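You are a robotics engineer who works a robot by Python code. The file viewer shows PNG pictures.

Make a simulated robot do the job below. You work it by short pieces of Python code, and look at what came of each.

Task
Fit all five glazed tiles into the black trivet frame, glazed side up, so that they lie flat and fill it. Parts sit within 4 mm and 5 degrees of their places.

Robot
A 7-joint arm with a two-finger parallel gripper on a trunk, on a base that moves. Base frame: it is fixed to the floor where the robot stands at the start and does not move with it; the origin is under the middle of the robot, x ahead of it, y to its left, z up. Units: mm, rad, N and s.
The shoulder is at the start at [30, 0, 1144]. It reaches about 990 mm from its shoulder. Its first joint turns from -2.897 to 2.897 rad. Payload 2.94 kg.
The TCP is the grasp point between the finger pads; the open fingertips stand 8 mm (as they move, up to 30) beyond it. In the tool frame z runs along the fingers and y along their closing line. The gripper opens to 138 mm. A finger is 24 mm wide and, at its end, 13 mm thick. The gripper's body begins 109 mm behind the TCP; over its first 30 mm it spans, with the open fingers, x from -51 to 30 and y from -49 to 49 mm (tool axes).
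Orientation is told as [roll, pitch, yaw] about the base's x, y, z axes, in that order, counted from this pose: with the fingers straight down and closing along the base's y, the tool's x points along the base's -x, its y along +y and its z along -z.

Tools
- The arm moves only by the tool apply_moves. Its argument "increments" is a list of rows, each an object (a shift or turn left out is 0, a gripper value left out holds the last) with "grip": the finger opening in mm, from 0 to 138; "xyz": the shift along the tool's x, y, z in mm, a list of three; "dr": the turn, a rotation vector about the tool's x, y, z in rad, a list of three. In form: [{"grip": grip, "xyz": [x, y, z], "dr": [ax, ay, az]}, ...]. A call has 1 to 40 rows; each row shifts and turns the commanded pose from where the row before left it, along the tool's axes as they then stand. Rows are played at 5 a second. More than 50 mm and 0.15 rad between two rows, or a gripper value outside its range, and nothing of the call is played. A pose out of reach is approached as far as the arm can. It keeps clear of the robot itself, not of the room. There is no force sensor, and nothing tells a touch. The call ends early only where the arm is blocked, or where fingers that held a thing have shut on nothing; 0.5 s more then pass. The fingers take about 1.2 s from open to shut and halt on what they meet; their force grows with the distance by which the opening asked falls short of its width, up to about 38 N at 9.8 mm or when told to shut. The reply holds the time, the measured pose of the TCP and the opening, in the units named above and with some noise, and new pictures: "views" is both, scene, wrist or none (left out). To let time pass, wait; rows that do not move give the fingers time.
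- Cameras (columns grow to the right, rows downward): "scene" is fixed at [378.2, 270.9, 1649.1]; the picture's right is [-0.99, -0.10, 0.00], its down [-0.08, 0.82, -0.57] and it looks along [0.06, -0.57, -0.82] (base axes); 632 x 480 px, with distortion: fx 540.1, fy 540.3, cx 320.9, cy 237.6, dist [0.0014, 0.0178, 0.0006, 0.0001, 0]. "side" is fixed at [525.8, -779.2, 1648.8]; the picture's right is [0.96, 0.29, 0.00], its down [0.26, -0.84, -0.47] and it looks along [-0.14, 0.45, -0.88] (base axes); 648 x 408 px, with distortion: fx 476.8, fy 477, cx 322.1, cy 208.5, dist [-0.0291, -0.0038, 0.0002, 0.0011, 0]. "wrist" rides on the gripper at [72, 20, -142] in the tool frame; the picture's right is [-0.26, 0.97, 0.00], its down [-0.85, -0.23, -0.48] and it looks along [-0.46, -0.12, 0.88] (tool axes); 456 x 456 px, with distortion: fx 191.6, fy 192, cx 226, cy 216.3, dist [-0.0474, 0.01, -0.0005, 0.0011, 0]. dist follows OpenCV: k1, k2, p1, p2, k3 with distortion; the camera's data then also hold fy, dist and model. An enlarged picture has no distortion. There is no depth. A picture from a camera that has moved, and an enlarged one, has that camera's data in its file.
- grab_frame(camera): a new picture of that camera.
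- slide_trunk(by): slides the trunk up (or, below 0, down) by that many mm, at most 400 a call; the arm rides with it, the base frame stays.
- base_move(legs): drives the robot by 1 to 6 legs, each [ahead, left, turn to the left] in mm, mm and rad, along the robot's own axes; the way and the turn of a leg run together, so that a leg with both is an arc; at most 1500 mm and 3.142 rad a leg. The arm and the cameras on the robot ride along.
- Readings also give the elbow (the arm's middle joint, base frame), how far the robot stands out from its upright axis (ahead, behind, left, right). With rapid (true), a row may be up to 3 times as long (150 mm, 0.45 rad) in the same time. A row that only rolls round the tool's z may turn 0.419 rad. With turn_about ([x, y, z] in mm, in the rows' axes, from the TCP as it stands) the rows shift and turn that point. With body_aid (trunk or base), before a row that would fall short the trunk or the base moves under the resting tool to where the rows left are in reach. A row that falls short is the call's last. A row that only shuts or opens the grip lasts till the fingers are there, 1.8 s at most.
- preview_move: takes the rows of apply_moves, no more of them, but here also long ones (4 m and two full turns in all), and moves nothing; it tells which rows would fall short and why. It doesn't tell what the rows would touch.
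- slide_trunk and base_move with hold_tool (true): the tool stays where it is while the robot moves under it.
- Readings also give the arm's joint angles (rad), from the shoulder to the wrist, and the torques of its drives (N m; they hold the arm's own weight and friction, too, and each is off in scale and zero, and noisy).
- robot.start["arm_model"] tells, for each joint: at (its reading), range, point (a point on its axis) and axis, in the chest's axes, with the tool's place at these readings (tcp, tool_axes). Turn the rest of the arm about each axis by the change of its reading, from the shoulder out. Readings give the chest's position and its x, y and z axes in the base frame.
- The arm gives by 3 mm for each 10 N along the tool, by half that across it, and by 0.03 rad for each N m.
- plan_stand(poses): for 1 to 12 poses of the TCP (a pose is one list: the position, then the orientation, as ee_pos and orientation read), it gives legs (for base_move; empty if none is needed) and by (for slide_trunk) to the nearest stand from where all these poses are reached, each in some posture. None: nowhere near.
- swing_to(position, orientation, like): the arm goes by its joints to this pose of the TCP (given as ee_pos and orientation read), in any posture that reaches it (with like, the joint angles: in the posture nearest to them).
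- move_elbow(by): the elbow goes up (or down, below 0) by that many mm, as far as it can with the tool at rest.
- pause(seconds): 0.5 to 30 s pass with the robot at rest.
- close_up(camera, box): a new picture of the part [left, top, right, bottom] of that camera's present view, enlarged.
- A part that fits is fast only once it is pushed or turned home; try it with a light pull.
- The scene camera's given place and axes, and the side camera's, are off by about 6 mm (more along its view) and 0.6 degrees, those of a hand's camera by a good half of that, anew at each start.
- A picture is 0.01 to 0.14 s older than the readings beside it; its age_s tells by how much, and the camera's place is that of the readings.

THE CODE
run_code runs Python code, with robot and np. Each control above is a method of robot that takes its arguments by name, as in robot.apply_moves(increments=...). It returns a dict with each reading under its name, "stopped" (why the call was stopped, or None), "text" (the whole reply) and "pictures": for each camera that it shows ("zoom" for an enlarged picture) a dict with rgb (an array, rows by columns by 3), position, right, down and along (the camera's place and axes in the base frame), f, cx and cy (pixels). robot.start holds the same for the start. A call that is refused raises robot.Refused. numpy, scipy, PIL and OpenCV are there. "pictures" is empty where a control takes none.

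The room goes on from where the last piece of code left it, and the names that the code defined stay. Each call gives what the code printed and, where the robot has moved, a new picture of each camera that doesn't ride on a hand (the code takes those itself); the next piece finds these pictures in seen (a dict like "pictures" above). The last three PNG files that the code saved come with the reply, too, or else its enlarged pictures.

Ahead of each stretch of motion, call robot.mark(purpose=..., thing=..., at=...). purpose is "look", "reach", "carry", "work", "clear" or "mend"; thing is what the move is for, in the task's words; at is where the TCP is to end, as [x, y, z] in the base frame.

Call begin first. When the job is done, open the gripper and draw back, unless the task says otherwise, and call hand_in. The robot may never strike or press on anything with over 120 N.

Request:
begin()

```text
The code runs in /workdir/runs/start0.
time: 0.0
ee_pos: [110.0, -435.4, 1086.6]
orientation: [0.0, 0.0, -0.001]
finger_gap: 138.2
joint angles: [0.901, 0.265, -0.574, 1.813, 0.159, 1.11, -1.531]
joint torques: [0.44, -10.94, -0.25, -7.48, 0.0, -0.04, -0.11]
elbow: [89.9, -108.3, 1481.6]
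trunk travel left (down, up): [-364.0, 89.0]
robot x, y, heading: [-0.9, -0.1, -0.0]
stands out: [283.0, 283.0, 283.0, 528.0]
chest position: [1.0, -0.1, 1144.1]
chest axes: [[1.0, 0.0, 0.0], [0.0, 1.0, 0.0], [0.0, 0.0, 1.0]]
at 0 s; pictures: scene, side
```

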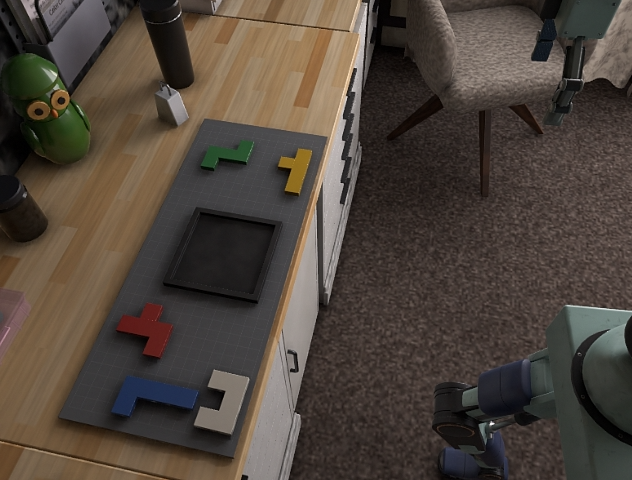

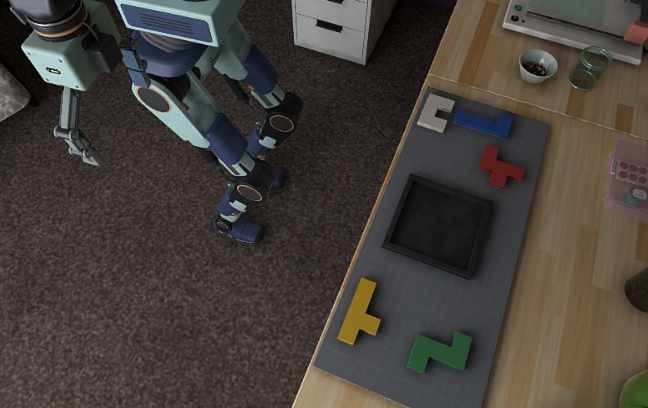

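```python
import pprint
s=robot.start
for k,v in s.items():
    if k!='pictures': print(k, v)
for k,v in s['pictures'].items():
    print(k,{a:b for a,b in v.items() if a!='rgb'})
from PIL import Image
r=robot.close_up(camera='scene',box=[40,100,380,470]); print(r['text']); print({a:b for a,b in r['pictures']['zoom'].items() if a!='rgb'}, r['pictures']['zoom']['rgb'].shape)
Image.fromarray(r['pictures']['zoom']['rgb']).save('a.png')
r=robot.close_up(camera='side',box=[290,70,590,408]); print(r['text'])
Image.fromarray(r['pictures']['zoom']['rgb']).save('b.png')
r=robot.grab_frame(camera='wrist')
Image.fromarray(r['pictures']['wrist']['rgb']).save('c.png')
print({a:b for a,b in r['pictures']['wrist'].items() if a!='rgb'})
```

```text
stopped None
text time: 0.0
ee_pos: [110.0, -435.4, 1086.6]
orientation: [0.0, 0.0, -0.001]
finger_gap: 138.2
joint angles: [0.901, 0.265, -0.574, 1.813, 0.159, 1.11, -1.531]
joint torques: [0.44, -10.94, -0.25, -7.48, 0.0, -0.04, -0.11]
elbow: [89.9, -108.3, 1481.6]
trunk travel left (down, up): [-364.0, 89.0]
robot x, y, heading: [-0.9, -0.1, -0.0]
stands out: [283.0, 283.0, 283.0, 528.0]
chest position: [1.0, -0.1, 1144.1]
chest axes: [[1.0, 0.0, 0.0], [0.0, 1.0, 0.0], [0.0, 0.0, 1.0]]
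time 0.0
ee_pos [110.0, -435.4, 1086.6]
orientation [0.0, 0.0, -0.001]
finger_gap 138.2
joint angles [0.901, 0.265, -0.574, 1.813, 0.159, 1.11, -1.531]
joint torques [0.44, -10.94, -0.25, -7.48, 0.0, -0.04, -0.11]
elbow [89.9, -108.3, 1481.6]
trunk travel left (down, up) [-364.0, 89.0]
robot x, y, heading [-0.9, -0.1, -0.0]
stands out [283.0, 283.0, 283.0, 528.0]
chest position [1.0, -0.1, 1144.1]
chest axes [[1.0, 0.0, 0.0], [0.0, 1.0, 0.0], [0.0, 0.0, 1.0]]
arm_model {'at': [0.89989, 0.26459, -0.57474, 1.81322, 0.15917, 1.10968, -1.52996], 'range': [[-2.86234, 2.86234], [-1.46608, 2.05949], [-2.56563, 2.56563], [0.03491, 2.56563], [-2.86234, 2.86234], [-2.00713, 2.00713], [-3.00197, 3.00197]], 'point': [[30.0, 0.0, -140.0], [30.0, 0.0, 0.0], [47.6, -22.1, 104.2], [91.2, -107.0, 340.0], [101.3, -222.0, 320.4], [110.0, -435.0, 214.6], [110.0, -435.0, 144.6]], 'axis': [[0.0, 0.0, -1.0], [0.7833, 0.6216, 0.0], [0.1625, -0.2048, 0.9652], [0.9836, 0.1107, -0.1422], [0.0365, -0.8949, -0.4447], [0.9992, 0.0408, -0.0002], [-0.0002, -0.0002, -1.0]], 'slides': [False, False, False, False, False, False, False], 'tcp': [109.9, -435.1, -57.4], 'tool_axes': [[-1.0, 0.0, 0.0002], [0.0, 1.0, -0.0002], [-0.0002, -0.0002, -1.0]]}
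scene {'position': array([ 378.2,  270.9, 1649.1]), 'right': array([-0.9948, -0.1014,  0.    ]), 'down': array([-0.0831,  0.8153, -0.573 ]), 'along': array([ 0.0581, -0.5701, -0.8195]), 'f': 540.1, 'cx': 320.9, 'cy': 237.6, 'fy': 540.3, 'dist': array([0.0014, 0.0178, 0.0006, 0.0001, 0.    ]), 'model': 'radial', 'age_s': 0.095}
wrist {'position': array([  37.6, -414.8, 1228.5]), 'right': array([ 2.620e-01,  9.651e-01, -6.000e-04]), 'down': array([ 0.8483, -0.23  ,  0.477 ]), 'along': array([ 0.4602, -0.1254, -0.8788]), 'f': 191.6, 'cx': 226.0, 'cy': 216.3, 'fy': 192.0, 'dist': array([-0.0474,  0.01  , -0.0005,  0.0011,  0.    ]), 'model': 'radial', 'age_s': 0.106}
side {'position': array([ 525.8, -779.2, 1648.8]), 'right': array([0.9556, 0.2947, 0.    ]), 'down': array([ 0.2603, -0.8443, -0.4684]), 'along': array([-0.138 ,  0.4476, -0.8835]), 'f': 476.8, 'cx': 322.1, 'cy': 208.5, 'fy': 477.0, 'dist': array([-0.0291, -0.0038,  0.0002,  0.0011,  0.    ]), 'model': 'radial', 'age_s': 0.092}
1.30 times; it has an f, cx and cy of its own
{'position': array([ 378.2,  270.9, 1649.1]), 'right': array([-0.9948, -0.1014,  0.    ]), 'down': array([-0.0831,  0.8153, -0.573 ]), 'along': array([ 0.0581, -0.5701, -0.8195]), 'f': 699.7, 'cx': 418.2, 'cy': 178.2, 'age_s': 0.095} (479, 632, 3)
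1.20 times; it has an f, cx and cy of its own
{'position': array([  37.6, -414.8, 1228.5]), 'right': array([ 2.620e-01,  9.651e-01, -6.000e-04]), 'down': array([ 0.8483, -0.23  ,  0.477 ]), 'along': array([ 0.4602, -0.1254, -0.8788]), 'f': 191.6, 'cx': 226.0, 'cy': 216.3, 'fy': 192.0, 'dist': array([-0.0474,  0.01  , -0.0005,  0.0011,  0.    ]), 'model': 'radial', 'age_s': 0.106}
at 0 s; pictures: a.png, b.png, c.png
```

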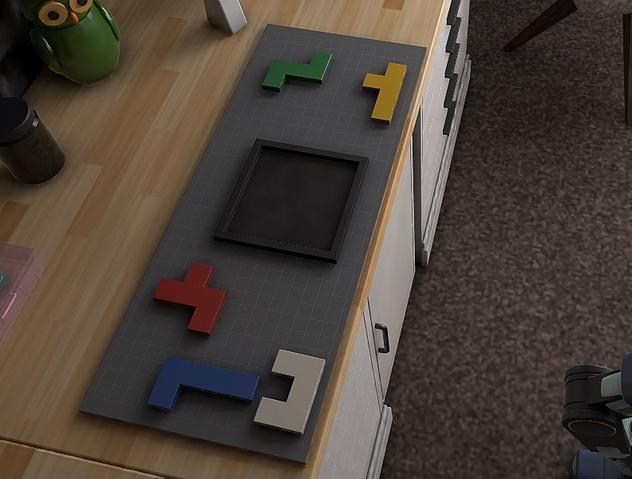

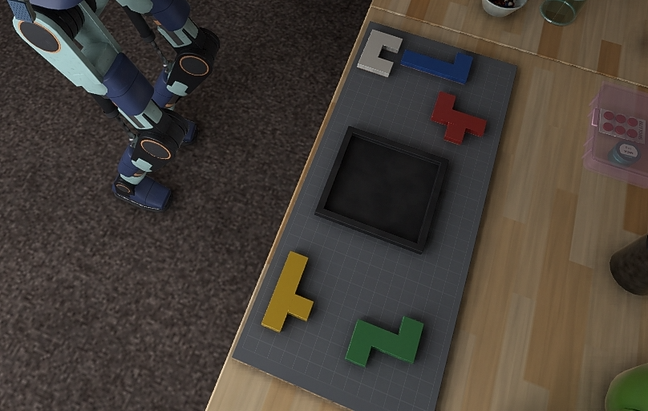

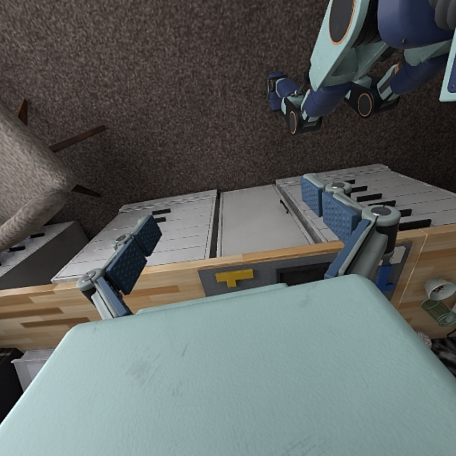

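```python
import cv2, pickle
Z={}
def zoom(cam,c,w,h=None):
    W,H={'scene':(632,480),'side':(648,408),'wrist':(456,456)}[cam]
    if h is None: h=w*H/W
    l=min(max(0,c[0]-w/2),W-w); t=min(max(0,c[1]-h/2),H-h)
    r=robot.close_up(camera=cam,box=[int(l),int(t),int(l+w),int(t+h)])
    return r['pictures']['zoom']
cs={'scene':{'G':(228,155),'Y':(295,171),'R':(146,330),'B':(154,396),'W':(222,402),'F':(223,254)},
    'side':{'G':(440,352),'Y':(360,312),'R':(501,167),'B':(485,124),'W':(436,113),'F':(438,226)}}
for cam in cs:
    for k,c in cs[cam].items():
        w={'scene':110,'side':130}[cam] if k!='F' else {'scene':150,'side':190}[cam]
        Z[cam,k]=zoom(cam,c,w)
def tile(ims,n):
    rows=[np.hstack(ims[i:i+n]) for i in range(0,len(ims),n)]
    return np.vstack(rows)
Image.fromarray(tile([Z['scene',k]['rgb'] for k in 'GYRBWF'],2)).save('a.png')
Image.fromarray(tile([Z['side',k]['rgb'][:404] for k in 'GYRBWF'],2)).save('b.png')
for k in Z: print(k,Z[k]['rgb'].shape,Z[k]['f'],Z[k]['cx'],Z[k]['cy'])
```

```text
('scene', 'G') (479, 632, 3) 3103.6 849.7 716.7
('scene', 'Y') (479, 632, 3) 3103.6 464.6 624.9
('scene', 'R') (479, 632, 3) 3105.9 1321.1 -288.4
('scene', 'B') (479, 632, 3) 3108.2 1275.2 -667.7
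('scene', 'W') (479, 632, 3) 3103.6 884.0 -701.0
('scene', 'F') (479, 632, 3) 2276.6 728.5 172.3
('side', 'G') (411, 648, 3) 2353.3 -261.2 -504.2
('side', 'Y') (411, 648, 3) 2368.3 135.2 -307.5
('side', 'R') (411, 648, 3) 2345.8 -560.9 413.5
('side', 'B') (411, 648, 3) 2347.2 -482.3 626.3
('side', 'W') (411, 648, 3) 2359.3 -242.0 682.2
('side', 'F') (411, 648, 3) 1617.2 -71.0 147.2
at 0 s; pictures: a.png, b.png
```

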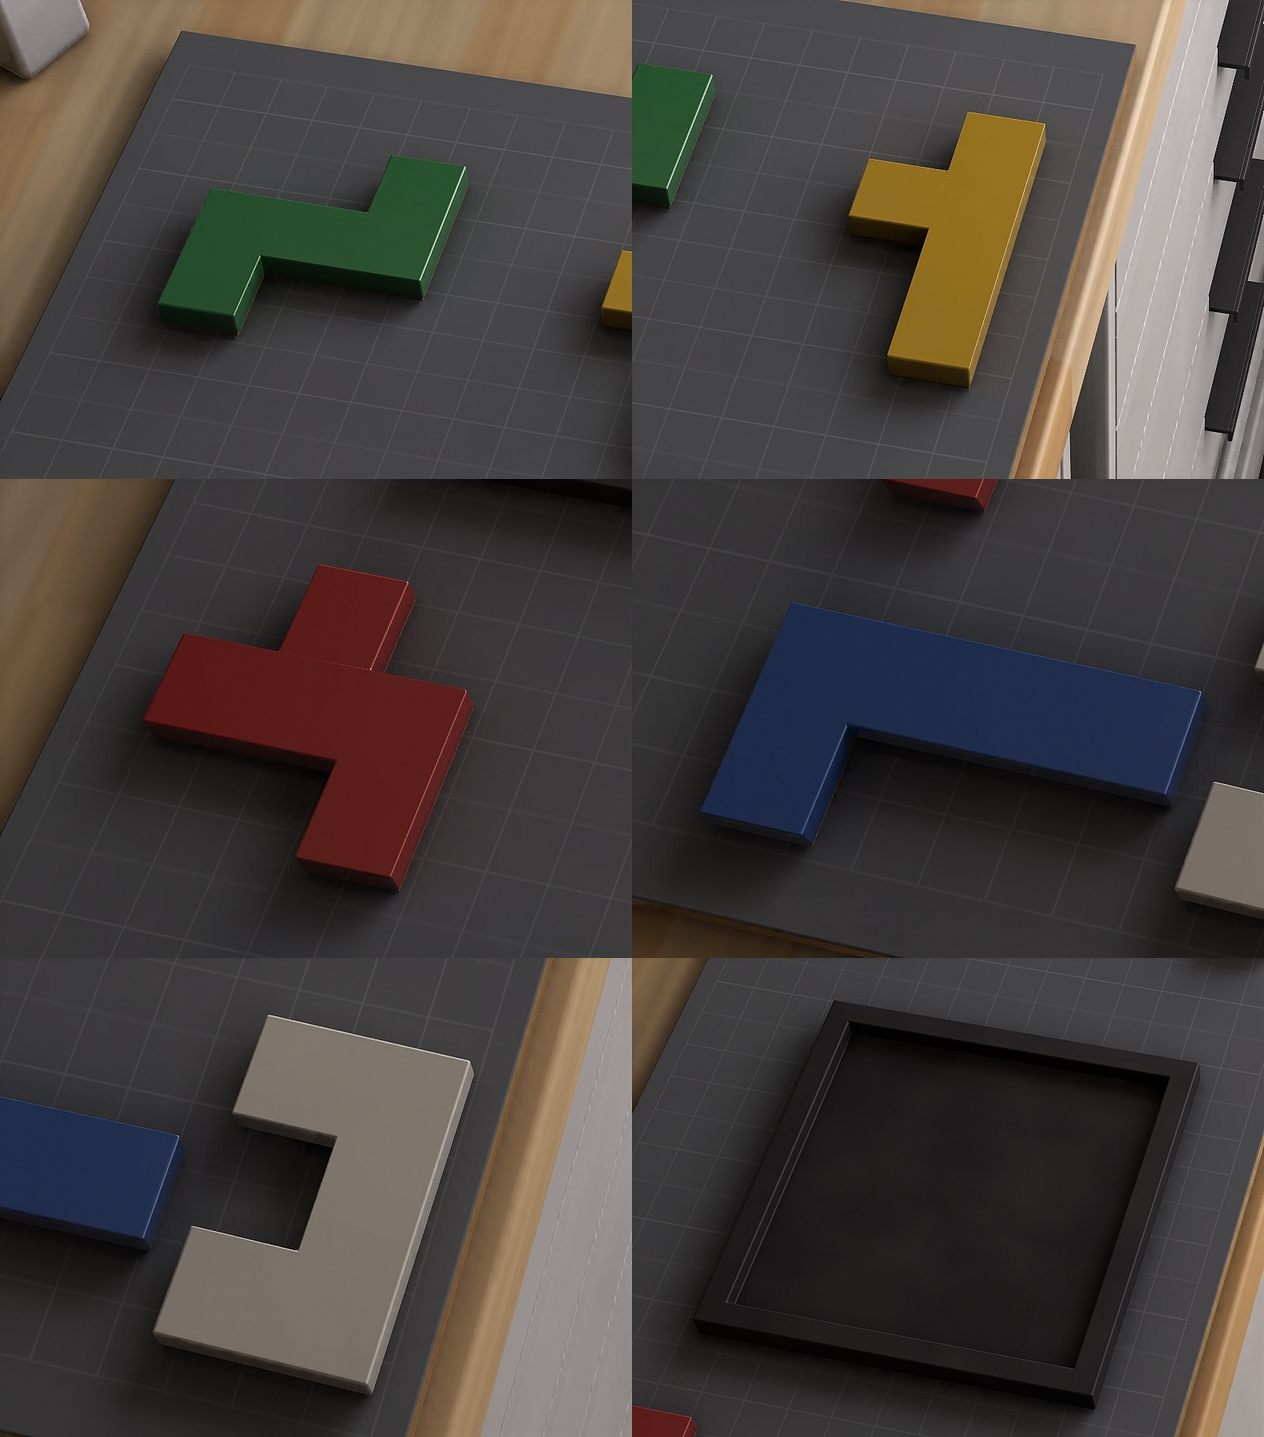

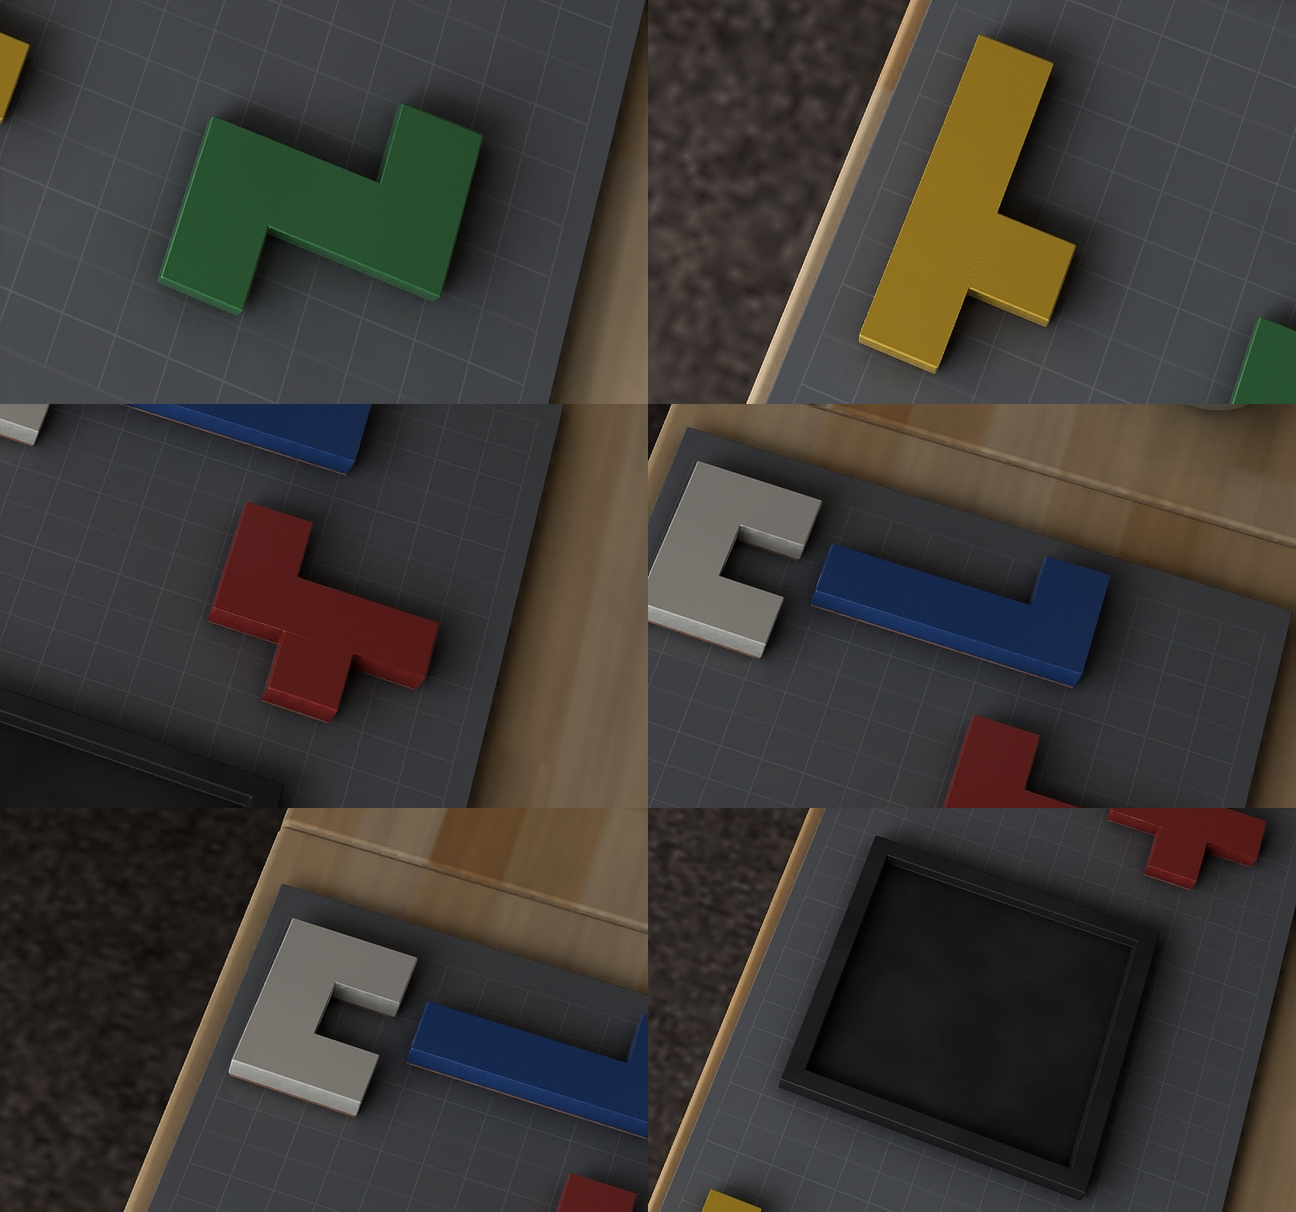

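```python
def ray(p,uv):
    uv=np.asarray(uv,float)
    x=(uv[...,0]-p['cx'])/p['f']; y=(uv[...,1]-p['cy'])/p.get('fy',p['f'])
    if 'dist' in p:
        K=np.array([[p['f'],0,p['cx']],[0,p['fy'],p['cy']],[0,0,1]])
        u=cv2.undistortPoints(uv.reshape(-1,1,2),K,np.array(p['dist'])).reshape(uv.shape); x=u[...,0];y=u[...,1]
    d=x[...,None]*p['right']+y[...,None]*p['down']+p['along']
    return d/np.linalg.norm(d,axis=-1,keepdims=True)
def tri(p1,u1,p2,u2):
    d1=ray(p1,u1);d2=ray(p2,u2)
    t=np.linalg.lstsq(np.c_[d1,-d2],p2['position']-p1['position'],rcond=None)[0]
    a=p1['position']+t[0]*d1;b=p2['position']+t[1]*d2
    return (a+b)/2,a-b
def onz(p,uv,z):
    d=ray(p,uv); t=(z-p['position'][2])/d[...,2]
    return p['position']+t[...,None]*d
C={}
C['G']=([(210,189),(368,212),(392,155),(465,166),(420,281),(261,256),(235,315),(158,303)],
        [(439,292),(268,227),(241,307),(159,277),(212,117),(380,182),(402,104),(483,135)])
C['Y']=([(968,112),(1045,124),(969,368),(888,356),(928,228),(849,215),(870,158),(948,170)],
        [(936,367),(859,336),(979,36),(1053,63),(998,212),(1076,244),(1047,320),(968,289)])
C['R']=([(319,564),(408,581),(371,670),(466,689),(392,877),(296,857),(335,760),(144,721),(184,633),(280,651)],
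        [(333,709),(263,686),(284,631),(210,607),(247,503),(313,522),(298,576),(438,622),(422,677),(353,654)])
C['B']=([(791,602),(1201,691),(1164,795),(848,724),(803,835),(701,812)],
        [(1081,674),(812,591),(832,545),(1032,603),(1046,557),(1110,575)])
C['W']=([(269,1015),(470,1061),(366,1384),(153,1332),(191,1226),(298,1250),(336,1136),(233,1111)],
        [(359,1102),(229,1060),(292,919),(417,957),(400,1002),(335,983),(315,1033),(379,1054)])
C['Fo']=([(835,1000),(1197,1063),(1093,1396),(694,1317)],[(1083,1190),(780,1080),(877,836),(1160,930)])
C['Fi']=([(848,1022),(1170,1078),(1076,1368),(726,1302)],[(1070,1167),(805,1070),(887,856),(1138,940)])
idx={k:i for i,k in enumerate('GYRBWF')}
UV={};P3={}
np.set_printoptions(precision=2,suppress=True,linewidth=150)
for k,(a,b) in C.items():
    i=idx[k[0]]
    a=np.array(a,float)-[632*(i%2),479*(i//2)];b=np.array(b,float)-[648*(i%2),404*(i//2)]
    UV[k]=(a,b)
    o=[tri(Z['scene',k[0]],u,Z['side',k[0]],v) for u,v in zip(a,b)]
    P=np.array([x[0] for x in o]);P3[k]=P
    print(k)
    for j,(p,e) in enumerate(o):
        d=P[(j+1)%len(P)]-p
        print(p,e,round(np.linalg.norm(d[:2]),1),round(np.degrees(np.arctan2(d[1],d[0])),1))
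```

```text
G
[ 720.33 -568.84  767.95] [-6.86 -0.91 -1.76] 63.4 175.8
[ 657.06 -564.19  766.32] [-7.86 -1.04 -1.46] 30.8 -97.4
[ 653.09 -594.77  767.46] [-7.79 -1.03 -1.38] 29.9 176.5
[ 623.26 -592.92  766.07] [-7.24 -0.97 -1.03] 62.5 83.8
[ 629.96 -530.77  765.53] [-7.05 -0.94 -1.13] 63.7 -5.1
[ 693.39 -536.39  766.96] [-7.3  -0.97 -1.69] 31.0 83.9
[ 696.66 -505.52  766.62] [-6.73 -0.9  -1.61] 30.6 -5.1
[ 727.14 -508.23  767.14] [-6.7  -0.89 -1.83] 61.0 -96.4
Y
[ 519.99 -583.21  765.1 ] [-7.78 -1.03 -0.21] 30.6 175.0
[ 489.53 -580.53  764.2 ] [-8.32 -1.1   0.05] 126.5 84.0
[ 502.81 -454.72  764.21] [-6.49 -0.87 -0.18] 30.6 -4.5
[ 533.29 -457.11  764.65] [-6.43 -0.86 -0.39] 63.9 -95.4
[ 527.28 -520.78  765.46] [-7.36 -0.98 -0.33] 31.2 -6.1
[ 558.29 -524.1   765.83] [-7.52 -1.   -0.6 ] 30.8 -96.6
[ 554.72 -554.72  765.44] [-7.73 -1.03 -0.55] 31.0 175.0
[ 523.84 -552.04  764.73] [-7.68 -1.02 -0.28] 31.4 -97.0
R
[ 745.05 -165.78  766.14] [-0.05 -0.01 -0.02] 30.5 174.3
[ 714.69 -162.78  765.98] [0.74 0.1  0.23] 31.8 82.3
[ 718.94 -131.29  765.45] [-0.9  -0.13 -0.29] 32.5 174.1
[ 686.6  -127.93  765.42] [0.98 0.14 0.28] 62.9 83.3
[693.94 -65.42 764.18] [-0.45 -0.06 -0.14] 30.2 -5.3
[724.   -68.21 765.52] [-0.39 -0.05 -0.13] 32.1 -95.0
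[ 721.18 -100.2   765.83] [-0.51 -0.07 -0.17] 62.9 -6.0
[ 783.78 -106.83  766.17] [-0.75 -0.11 -0.3 ] 31.0 -96.1
[ 780.5  -137.64  765.94] [-0.03 -0.   -0.01] 31.3 174.6
[ 749.39 -134.7   765.74] [-1.37 -0.19 -0.49] 31.4 -97.9
B
[738.55 -27.85 765.31] [1.01 0.14 0.36] 127.2 174.0
[612.07 -14.62 763.26] [2.45 0.35 0.54] 30.9 82.5
[616.11  15.98 762.87] [1.64 0.23 0.37] 95.5 -5.9
[711.09   6.15 766.07] [0.52 0.07 0.17] 31.8 83.5
[714.71  37.76 764.08] [1.21 0.17 0.42] 30.4 -5.8
[744.91  34.72 765.29] [1.26 0.18 0.48] 62.9 -95.8
W
[594.76 -52.94 763.64] [0.49 0.07 0.1 ] 62.7 173.2
[532.47 -45.56 762.4 ] [1.55 0.22 0.19] 95.1 82.7
[544.51  48.8  761.94] [2.24 0.32 0.34] 62.4 -6.8
[606.51  41.38 763.77] [1.83 0.26 0.41] 30.4 -96.5
[603.04  11.19 764.02] [1.1  0.16 0.23] 31.8 174.1
[571.4   14.49 762.92] [1.22 0.17 0.22] 33.6 -96.6
[567.55 -18.91 763.58] [0.5  0.07 0.08] 31.4 -7.4
[598.71 -22.94 764.3 ] [0.63 0.09 0.13] 30.3 -97.5
Fo
[ 707.76 -393.58  768.27] [-3.79 -0.52 -1.02] 182.8 174.5
[ 525.76 -376.07  764.18] [-3.99 -0.55 -0.26] 185.8 84.1
[ 545.   -191.3   764.07] [-3.45 -0.47 -0.4 ] 183.7 -5.9
[ 727.67 -210.23  768.84] [-2.67 -0.37 -0.85] 184.4 -96.2
Fi
[ 698.61 -381.47  767.36] [-3.84 -0.52 -1.  ] 161.5 174.4
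[ 537.93 -365.6   764.47] [-5.06 -0.69 -0.41] 162.2 84.1
[ 554.55 -204.27  764.24] [-2.95 -0.41 -0.37] 162.3 -5.6
[ 716.05 -220.22  767.12] [-2.54 -0.35 -0.77] 162.2 -96.2
at 0 s; pictures: none, as the robot has not moved
```

```python
th0=np.radians(-6.0)
def R2(a): return np.array([[np.cos(a),-np.sin(a)],[np.sin(a),np.cos(a)]])
cells={};org={};outl={}
for k in 'GYRBW':
    Q=P3[k][:,:2]@R2(th0)
    m=Q.min(0)-0.7
    g=np.round((Q-m)/32).astype(int)
    outl[k]=g
    org[k]=R2(th0)@m
    cells[k]=[(i,j) for i in range(5) for j in range(5) if cv2.pointPolygonTest(g.astype(np.float32),(i+.5,j+.5),False)>0]
    print(k,cells[k],org[k],g.tolist())
def rotc(cs,r):
    out=np.array(cs,float)+.5
    out=out@R2(r*np.pi/2).T
    return [tuple(x) for x in np.round(out-.5).astype(int)]
pl={}
for k in cells:
    pl[k]=[]
    for r in range(4):
        c=rotc(cells[k],r)
        for dx in range(-5,10):
            for dy in range(-5,10):
                d=[(int(a+dx),int(b+dy)) for a,b in c]
                if all(0<=a<5 and 0<=b<5 for a,b in d): pl[k].append((r,dx,dy,frozenset(d)))
sols=[]
def rec(ks,used,cur):
    if not ks: sols.append(dict(cur));return
    for p in pl[ks[0]]:
        if not(p[3]&used): rec(ks[1:],used|p[3],cur+[(ks[0],p)])
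rec(list('GYRBW'),frozenset(),[])
for s_ in sols:
    print({k:v[:3] for k,v in s_.items()})
    for i in range(4,-1,-1):
        print('  ',' '.join([k for k in s_ if (i,j) in s_[k][3]][0] for j in range(4,-1,-1)))
def zavg(cam,c,w,n=3):
    ps=[zoom(cam,c,w) for _ in range(n)]
    p=dict(ps[0]); p['rgb']=np.mean([q['rgb'].astype(np.float32) for q in ps],0); return p
def gam(im,g=0.5,gain=1): return np.clip(255*(np.clip(im*gain,0,255)/255.)**g,0,255).astype(np.uint8)
a=zavg('scene',(180,278),50);b=zavg('scene',(205,218),50);c=zavg('side',(480,205),50);d=zavg('side',(497,178),50)
Image.fromarray(np.vstack([np.hstack([gam(a['rgb'],.8,3)[:470],gam(b['rgb'],.8,3)[:470]]),np.hstack([gam(c['rgb'],.8,3)[:400,:632],gam(d['rgb'],.8,2)[:400,:632]])])).save('a.png')
```

```text
G [(0, 0), (0, 1), (1, 1), (2, 1), (2, 2)] [ 622.49 -593.55] [[3, 1], [1, 1], [1, 0], [0, 0], [0, 2], [2, 2], [2, 3], [3, 3]]
Y [(0, 0), (0, 1), (0, 2), (0, 3), (1, 1)] [ 488.76 -581.16] [[1, 0], [0, 0], [0, 4], [1, 4], [1, 2], [2, 2], [2, 1], [1, 1]]
R [(0, 1), (0, 2), (1, 0), (1, 1), (2, 1)] [ 682.52 -160.1 ] [[2, 0], [1, 0], [1, 1], [0, 1], [0, 3], [1, 3], [1, 2], [3, 2], [3, 1], [2, 1]]
B [(0, 0), (1, 0), (2, 0), (3, 0), (3, 1)] [611.3  -15.24] [[4, 0], [0, 0], [0, 1], [3, 1], [3, 2], [4, 2]]
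W [(0, 0), (0, 1), (0, 2), (1, 0), (1, 2)] [531.62 -47.01] [[2, 0], [0, 0], [0, 3], [2, 3], [2, 2], [1, 2], [1, 1], [2, 1]]
{'G': (0, 0, 0), 'Y': (1, 5, 0), 'R': (2, 4, 5), 'B': (1, 5, 1), 'W': (0, 0, 2)}
   B B B B Y
   B R R Y Y
   R R G G Y
   W R W G Y
   W W W G G
{'G': (0, 2, 2), 'Y': (3, 0, 5), 'R': (0, 1, 0), 'B': (3, 0, 4), 'W': (2, 5, 3)}
   G G W W W
   Y G W R W
   Y G G R R
   Y Y R R B
   Y B B B B
{'G': (1, 3, 2), 'Y': (0, 0, 0), 'R': (1, 5, 1), 'B': (0, 1, 0), 'W': (3, 2, 5)}
   W W R B B
   W R R R B
   W W G R B
   G G G Y B
   G Y Y Y Y
{'G': (1, 5, 0), 'Y': (2, 5, 5), 'R': (3, 0, 4), 'B': (2, 4, 5), 'W': (1, 3, 0)}
   Y Y Y Y G
   B Y G G G
   B R G W W
   B R R R W
   B B R W W
{'G': (2, 3, 3), 'Y': (1, 5, 0), 'R': (2, 4, 5), 'B': (1, 5, 1), 'W': (0, 0, 2)}
   B B B B Y
   B R R Y Y
   R R G G Y
   W R W G Y
   W W W G G
{'G': (2, 5, 5), 'Y': (3, 0, 5), 'R': (0, 1, 0), 'B': (3, 0, 4), 'W': (2, 5, 3)}
   G G W W W
   Y G W R W
   Y G G R R
   Y Y R R B
   Y B B B B
{'G': (3, 0, 5), 'Y': (0, 0, 0), 'R': (1, 5, 1), 'B': (0, 1, 0), 'W': (3, 2, 5)}
   W W R B B
   W R R R B
   W W G R B
   G G G Y B
   G Y Y Y Y
{'G': (3, 2, 3), 'Y': (2, 5, 5), 'R': (3, 0, 4), 'B': (2, 4, 5), 'W': (1, 3, 0)}
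   Y Y Y Y G
   B Y G G G
   B R G W W
   B R R R W
   B B R W W
at 0 s; pictures: a.png
```

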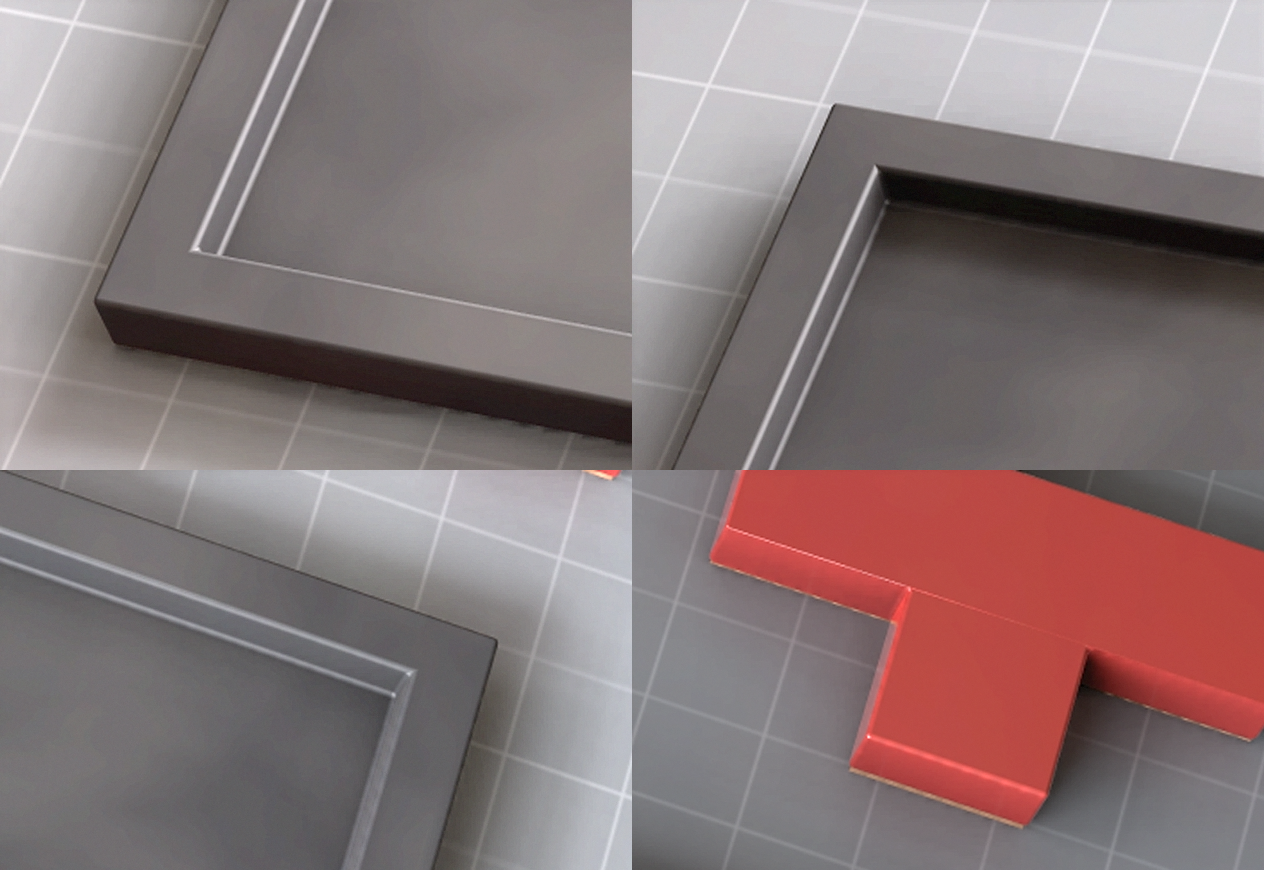

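```python
def height(p,u,v,z=765):
    P=onz(p,np.array(u,float),z); d=ray(p,np.array(v,float))
    t=np.linalg.lstsq(np.c_[d,[0,0,1]],P-p['position'],rcond=None)
    return t[0][1],t[1]
print('rim outer',height(a,(96,299),(115,343)))
print('rim inner',height(b,(877-632,167),(888-632,203)),height(c,(412,673-470),(394,695-470)))
print('tile',height(d,(869-632,737-470),(851-632,771-470)),height(d,(1048-632,792-470),(1024-632,828-470)))
e=zavg('scene',(560,75),150,1); f=zavg('side',(105,105),220,1)
Image.fromarray(gam(e['rgb'],.7,1.5)).save('a.png');Image.fromarray(gam(f['rgb'],.7,1.5)).save('b.png')
g=zavg('wrist',(125,260),130,1);h=zavg('wrist',(345,215),130,1)
Image.fromarray(np.hstack([gam(g['rgb'],.8),gam(h['rgb'],.8)])).save('c.png')
```

```text
rim outer (np.float64(12.9212474344749), array([0.06]))
rim inner (np.float64(9.687973532450526), array([0.])) (np.float64(8.189602638063807), array([0.27]))
tile (np.float64(10.853403303211328), array([0.13])) (np.float64(11.99667226344021), array([0.]))
at 0 s; pictures: a.png, b.png, c.png
```

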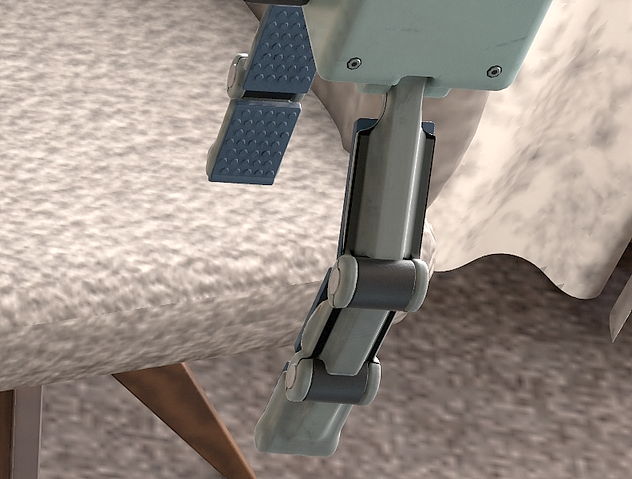

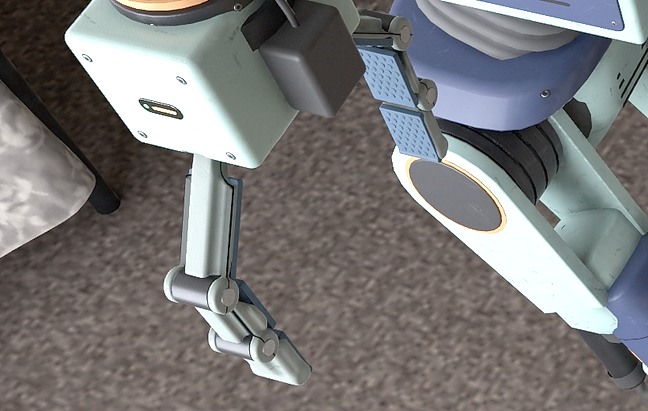

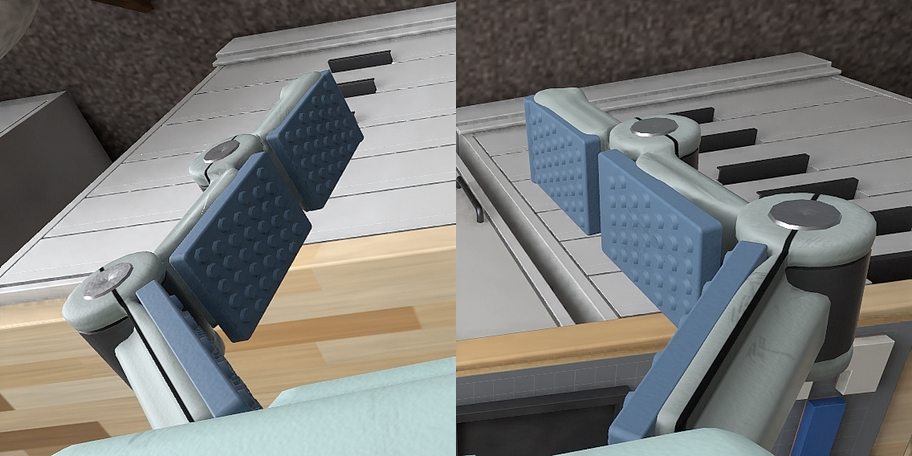

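```python
from scipy.spatial.transform import Rotation as Rot
from scipy.optimize import least_squares
from scipy.ndimage import map_coordinates, gaussian_filter1d, gaussian_filter
def Rz(a): return Rot.from_rotvec([0,0,a]).as_matrix()
def mk(R,t):
    T=np.eye(4);T[:3,:3]=R;T[:3,3]=t;return T
def se3(v): return mk(Rot.from_rotvec(v[3:6]).as_matrix(),v[:3])
def inv(T): return mk(T[:3,:3].T,-T[:3,:3].T@T[:3,3])
def ap(T,P): return np.asarray(P)@T[:3,:3].T+T[:3,3]
def camT(p):
    R=np.c_[p['right'],p['down'],p['along']];U,_,V=np.linalg.svd(R);return mk(U@V,p['position'])
def proj(p,T,P):
    Q=ap(inv(T),P);x=Q[...,0]/Q[...,2];y=Q[...,1]/Q[...,2]
    if 'dist' in p:
        k1,k2,p1,p2,k3=p['dist'];r2=x*x+y*y;g=1+k1*r2+k2*r2*r2
        x,y=x*g+2*p1*x*y+p2*(r2+2*x*x),y*g+p1*(r2+2*y*y)+2*p2*x*y
    return np.stack([p['f']*x+p['cx'],p.get('fy',p['f'])*y+p['cy']],-1)
def ccw(g):
    g=np.array(g,float);A=np.sum(g[:,0]*np.roll(g[:,1],-1)-g[:,1]*np.roll(g[:,0],-1));return g if A>0 else g[::-1]
# tile local origin = grasp point (cells), z=0 at the top face
GP={'G':(1.5,1.5),'Y':(1.0,1.5),'W':(0.5,1.5),'B':(2.2,0.5),'R':(1.5,1.0)}
OUT={k:ccw(outl[k])-GP[k] for k in GP}
def normals(g):
    e=np.roll(g,-1,0)-g;e/=np.linalg.norm(e,axis=1)[:,None];return np.c_[e[:,1],-e[:,0]]
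NRM={k:normals(OUT[k]) for k in OUT}
SQ=np.array([[-1,-1],[1,-1],[1,1],[-1,1]],float);NSQ=normals(SQ)
D=dict(s=32.,c=0.65,t=12.,fi=81.,fo=92.3,fh=13.,r=0.5)
def poly(k,D):
    if k=='Fo': return SQ*D['fo'],NSQ
    if k=='Fi': return SQ*D['fi'],-NSQ
    n=NRM[k];return OUT[k]*D['s']-D['c']*(n+np.roll(n,1,0)),n
def edge3(k,i,lev,D):
    g,n=poly(k,D);z=0 if lev==0 else -(D['fh'] if k=='Fo' else D['t'])
    return np.array([[*g[i],z],[*g[(i+1)%len(g)],z]]),np.r_[n[i],0]
def occluded(P,cam,k,T,D,m=0.0):
    # do rays from P to the camera pass through tile k?
    Pl=ap(inv(T),P);cl=ap(inv(T),cam);g=poly(k,D)[0].astype(np.float32);o=np.zeros(len(P),bool)
    for j,q in enumerate(Pl):
        for z in np.linspace(-D['t'],0,5):
            if z<q[2]+1.5: continue
            w=q+(cl-q)*(z-q[2])/(cl[2]-q[2])
            if cv2.pointPolygonTest(g,(float(w[0]),float(w[1])),True)>-m: o[j]=True;break
    return o
FE={'G':[-.7,1,-.3],'Y':[.6,.4,-1],'R':[1,-.5,-.5],'B':[-.7,-.3,1],'W':[.4,.4,.2],'F':[-.3,-.5,-.2]}
def detect(p,Tc,k,To,D,rng,occ=(),step=2.5,mask=None,levs=(0,1)):
    im=p['rgb'].astype(np.float32);H,W=im.shape[:2];F=im@np.array(FE[k[0]],np.float32);out=[]
    cam=Tc[:3,3]
    for i in range(len(poly(k,D)[0])):
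        E,n=edge3(k,i,0,D);front=(To[:3,:3]@n)@(cam-ap(To,E[0]))>0
        lev=1 if front else 0
        if k=='Fi': lev=0
        if k=='Fo' and lev==1: continue
        if lev not in levs: continue
        E,n=edge3(k,i,lev,D);E=ap(To,E);L=np.linalg.norm(E[1]-E[0]);u=(E[1]-E[0])/L
        P=E[0]+np.arange(3,L-2.9,step)[:,None]*u
        ok=np.ones(len(P),bool)
        if lev==1: 
            for sh in (-2,2): ok&=~occluded(P+sh*u,cam,k,To,D)
        for kk,TT in occ: ok&=~occluded(P,cam,kk,TT,D,2.0)
        P=P[ok]
        if not len(P): continue
        uv=proj(p,Tc,P);tg=proj(p,Tc,P+u)-uv;sc=np.linalg.norm(tg,axis=1);tg/=sc[:,None];nn=np.c_[tg[:,1],-tg[:,0]]
        nn*=np.sign(np.sum((proj(p,Tc,P+To[:3,:3]@n)-uv)*nn,1))[:,None]
        for q,t_,n_,s_ in zip(uv,tg,nn,sc):
            R_=max(rng*s_,3);ss=np.arange(-R_-3,R_+3.01,.25)
            pts=q+ss[:,None,None]*n_+np.linspace(-1,1,5)[None,:,None]*t_*s_*step/2
            if pts.min()<1 or pts[...,0].max()>W-2 or pts[...,1].max()>H-2: continue
            if mask is not None and mask[int(q[1]),int(q[0])]: continue
            pr=map_coordinates(F,[pts[...,1],pts[...,0]],order=1).mean(1)
            if k=='Fi':
                g1=np.abs(gaussian_filter1d(pr,3,order=1))*4; g2=-gaussian_filter1d(pr,4,order=2)*16
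                a_=12+np.argmax(g2[12:-12]); ridge=pr[a_]-max(pr[a_-10],pr[a_+10])
                gr=g2 if ridge>3 else g1
            else: gr=-gaussian_filter1d(pr,4,order=1)*4
            j=12+np.argmax(gr[12:-12])
            if j==12 or j==len(gr)-13 or gr[j]<(0.8 if k[0]=='F' else 3): continue
            dj=.5*(gr[j-1]-gr[j+1])/(gr[j-1]-2*gr[j]+gr[j+1])
            out.append((i,lev,*(q+(ss[j]+.25*dj)*n_)))
    return np.array(out).reshape(-1,4)
def resid(p,Tc,k,To,D,ob):
    # distance in mm (across the view) of each edge ray from the model edge
    if not len(ob): return np.zeros(0)
    d=np.c_[(ob[:,2]-p['cx'])/p['f'],(ob[:,3]-p['cy'])/p['f'],np.ones(len(ob))]
    T=inv(To)@Tc;d=d@T[:3,:3].T;c=T[:3,3]
    g,n=poly(k,D);i=ob[:,0].astype(int);z=-ob[:,1]*D['t'];n=n[i]
    dn=np.sum(d[:,:2]*n,1);dz=d[:,2];L=np.hypot(dn,dz);dn=dn/L;dz=dz/L
    cn=np.sum((c[:2]-g[i])*n,1);cz=c[2]-z
    res=-cn*dz+cz*dn
    if k!='Fi': res=res+D['r']*(np.abs(dn)+np.abs(dz)-1)*(1-ob[:,1])
    return res
def draw(p,Tc,items,D,obs=(),g=.7,gain=1.3,S=2):
    im=cv2.resize(gam(p['rgb'].astype(np.float32),g,gain),None,fx=S,fy=S,interpolation=cv2.INTER_CUBIC)
    f=lambda u:tuple(np.round(((np.array(u)+.5)*S-.5)*16).astype(int).tolist())
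    for k,To in items:
        for i in range(len(poly(k,D)[0])):
            uv=proj(p,Tc,ap(To,edge3(k,i,0,D)[0]));cv2.line(im,f(uv[0]),f(uv[1]),(0,255,255),1,cv2.LINE_AA,4)
    for ob in obs:
        for o in ob: cv2.circle(im,f(o[2:]),20,(255,0,255),-1,cv2.LINE_AA,4)
    return im
for cam in cs:
    for k,c_ in cs[cam].items():
        w={'scene':110,'side':130}[cam] if k!='F' else {'scene':150,'side':190}[cam]
        Z[cam,k]=zavg(cam,c_,w,3)
T0={c_:camT(Z[c_,'G']) for c_ in cs}
KS='GYRBWF'
def unpack(x):
    Tc={'scene':T0['scene']@se3(x[0:6]*[1,1,1,.01,.01,.01]),'side':T0['side']@se3(x[6:12]*[1,1,1,.01,.01,.01])}
    DD=dict(D);DD.update(s=x[13],c=x[14],t=x[15],fi=x[16],fo=x[17],fh=x[18])
    To={k:mk(Rz(x[21+3*j]),[x[19+3*j],x[20+3*j],x[12]+(DD['fh'] if k=='F' else DD['t'])]) for j,k in enumerate(KS)}
    return Tc,To,DD
x0=np.r_[np.zeros(12),753,32,.65,12,81,92.3,13]
for k in KS: x0=np.r_[x0,(org[k]+R2(th0)@np.array(GP[k])*32 if k!='F' else P3['Fi'][:,:2].mean(0)),th0]
def f0(x):
    Tc,To,DD=unpack(x);r=[x[:12]/[4,4,6,.6,.6,.6,4,4,6,.6,.6,.6],(x[14:19]-x0[14:19])]
    for k in UV:
        P=ap(To[k[0]],np.c_[poly(k,DD)[0],np.zeros(len(UV[k][0]))])
        j=[np.argmin(np.linalg.norm(P[:,:2]-q[:2],axis=1)) for q in P3[k]]
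        for cam,u in zip(('scene','side'),UV[k]): r.append((proj(Z[cam,k[0]],Tc[cam],P[j])-u).ravel())
    return np.concatenate(r)
so=least_squares(f0,x0);x=so.x;print(np.std(so.fun),x[:19])
for it,rng in enumerate((1.5,1.0)):
    Tc,To,DD=unpack(x)
    OB={(cam,k):detect(Z[cam,k[0]],Tc[cam],k,To[k[0]],DD,rng) for cam in cs for k in UV}
    def f1(x):
        Tc,To,DD=unpack(x);r=[x[:12]/[4,4,6,.6,.6,.6,4,4,6,.6,.6,.6]*.3]
        for (cam,k),ob in OB.items(): r.append(resid(Z[cam,k[0]],Tc[cam],k,To[k[0]],DD,ob))
        return np.concatenate(r)
    so=least_squares(f1,x,loss='soft_l1',f_scale=.2);x=so.x;print(np.std(so.fun),x[:19])
Tc,To,DD=unpack(x)
for j,k in enumerate(KS): print(k,x[19+3*j:21+3*j],np.degrees(x[21+3*j]))
for (cam,k),ob in OB.items():
    r=resid(Z[cam,k[0]],Tc[cam],k,To[k[0]],DD,ob)
    print(cam,k,[(int(i),int(ob[ob[:,0]==i,1][0]),round(float(np.median(r[ob[:,0]==i])),2)) for i in np.unique(ob[:,0])])
Image.fromarray(draw(Z['scene','F'],Tc['scene'],[],DD,[OB['scene','Fi'],OB['scene','Fo']],gain=2)).save('a.png')
Image.fromarray(draw(Z['side','R'],Tc['side'],[('R',To['R'])],DD,[OB['side','R']])).save('b.png')
```

```text
1.0370332939184135 [  1.95   0.93   4.11   0.1   -0.77  -0.09   1.97  -0.86  -4.14   0.23  -0.02   1.13 753.71  32.02   0.68  11.95  81.18  92.28  13.05]
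1.1416559168051335 [   0.45 -601.08  322.03    0.05   -0.83   -0.2     1.15 -185.99    6.2     0.38    0.14    0.88 1546.22    6.62    0.13    2.38   16.79   19.25
    2.37]
2.9751941823987624 [   0.44 -654.61  345.34    0.05   -0.2    -0.51    1.15 -210.24    6.21    0.03    0.12    0.94 1623.1     4.27    0.12    1.63   10.77   12.51
    1.42]
G [ 491.56 -568.3 ] -5.895034395933094
Y [ 471.66 -566.35] -6.0833356809465355
R [ 499.39 -513.24] -6.133544317777164
B [ 492.68 -496.4 ] -5.936048551949021
W [ 475.45 -495.57] -7.093308479803346
F [ 485.19 -534.16] -5.910608780219283
scene G [(0, 1, 0.03), (1, 1, 0.06), (2, 1, 0.03), (3, 1, 0.05), (4, 0, 0.0), (5, 0, -0.01), (6, 0, -0.01), (7, 0, -0.04)]
scene Y [(0, 0, 0.05), (1, 0, 0.04), (3, 0, 0.11), (4, 1, 0.03), (5, 1, 0.04), (6, 0, 0.07), (7, 0, 0.12)]
scene R [(0, 0, -0.16), (1, 0, -0.05), (2, 1, -0.21), (3, 0, 0.01), (4, 1, -0.17), (5, 1, 0.07), (6, 0, -0.14), (7, 1, 0.09), (8, 0, -0.19), (9, 0, -0.01)]
scene B [(0, 1, -0.09), (1, 1, 0.05), (2, 1, -0.15), (3, 1, 0.01), (4, 0, -0.12), (5, 0, 0.0)]
scene W [(0, 1, -0.19), (1, 0, 0.1), (2, 0, -0.13), (3, 0, 0.06), (4, 1, -0.12), (5, 1, -0.0), (6, 0, -0.13), (7, 0, 0.07)]
scene Fo [(0, 0, -0.02), (1, 0, 0.07)]
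scene Fi [(0, 0, -0.04), (1, 0, -0.04), (2, 0, -0.02), (3, 0, -0.05)]
side G [(0, 0, 0.0), (1, 1, 0.0), (2, 0, 0.05), (3, 1, -0.03), (4, 1, 0.04), (5, 0, 0.04), (6, 1, 0.06), (7, 0, 0.06)]
side Y [(0, 1, 0.02), (1, 0, 0.04), (2, 0, 0.07), (3, 1, 0.06), (4, 0, 0.06), (5, 0, 0.04), (6, 1, 0.03), (7, 1, 0.07)]
side R [(0, 1, 0.03), (1, 0, 0.02), (2, 0, 0.08), (3, 0, 0.03), (4, 0, 0.07), (5, 1, -0.04), (6, 1, 0.03), (7, 1, -0.09), (8, 1, -0.01), (9, 0, 0.05)]
side B [(0, 0, -0.03), (2, 0, -0.0), (3, 1, 0.03), (4, 1, 0.01), (5, 0, 0.03)]
side W [(0, 0, 0.04), (2, 1, 0.02), (3, 1, 0.02), (4, 0, 0.0), (5, 0, 0.05), (6, 1, 0.01), (7, 1, 0.02)]
side Fo [(1, 0, 0.47), (2, 0, 0.05), (3, 0, -0.15)]
side Fi [(0, 0, -0.04), (1, 0, 0.34), (2, 0, 0.09), (3, 0, -0.07)]
at 0 s; pictures: a.png, b.png
```

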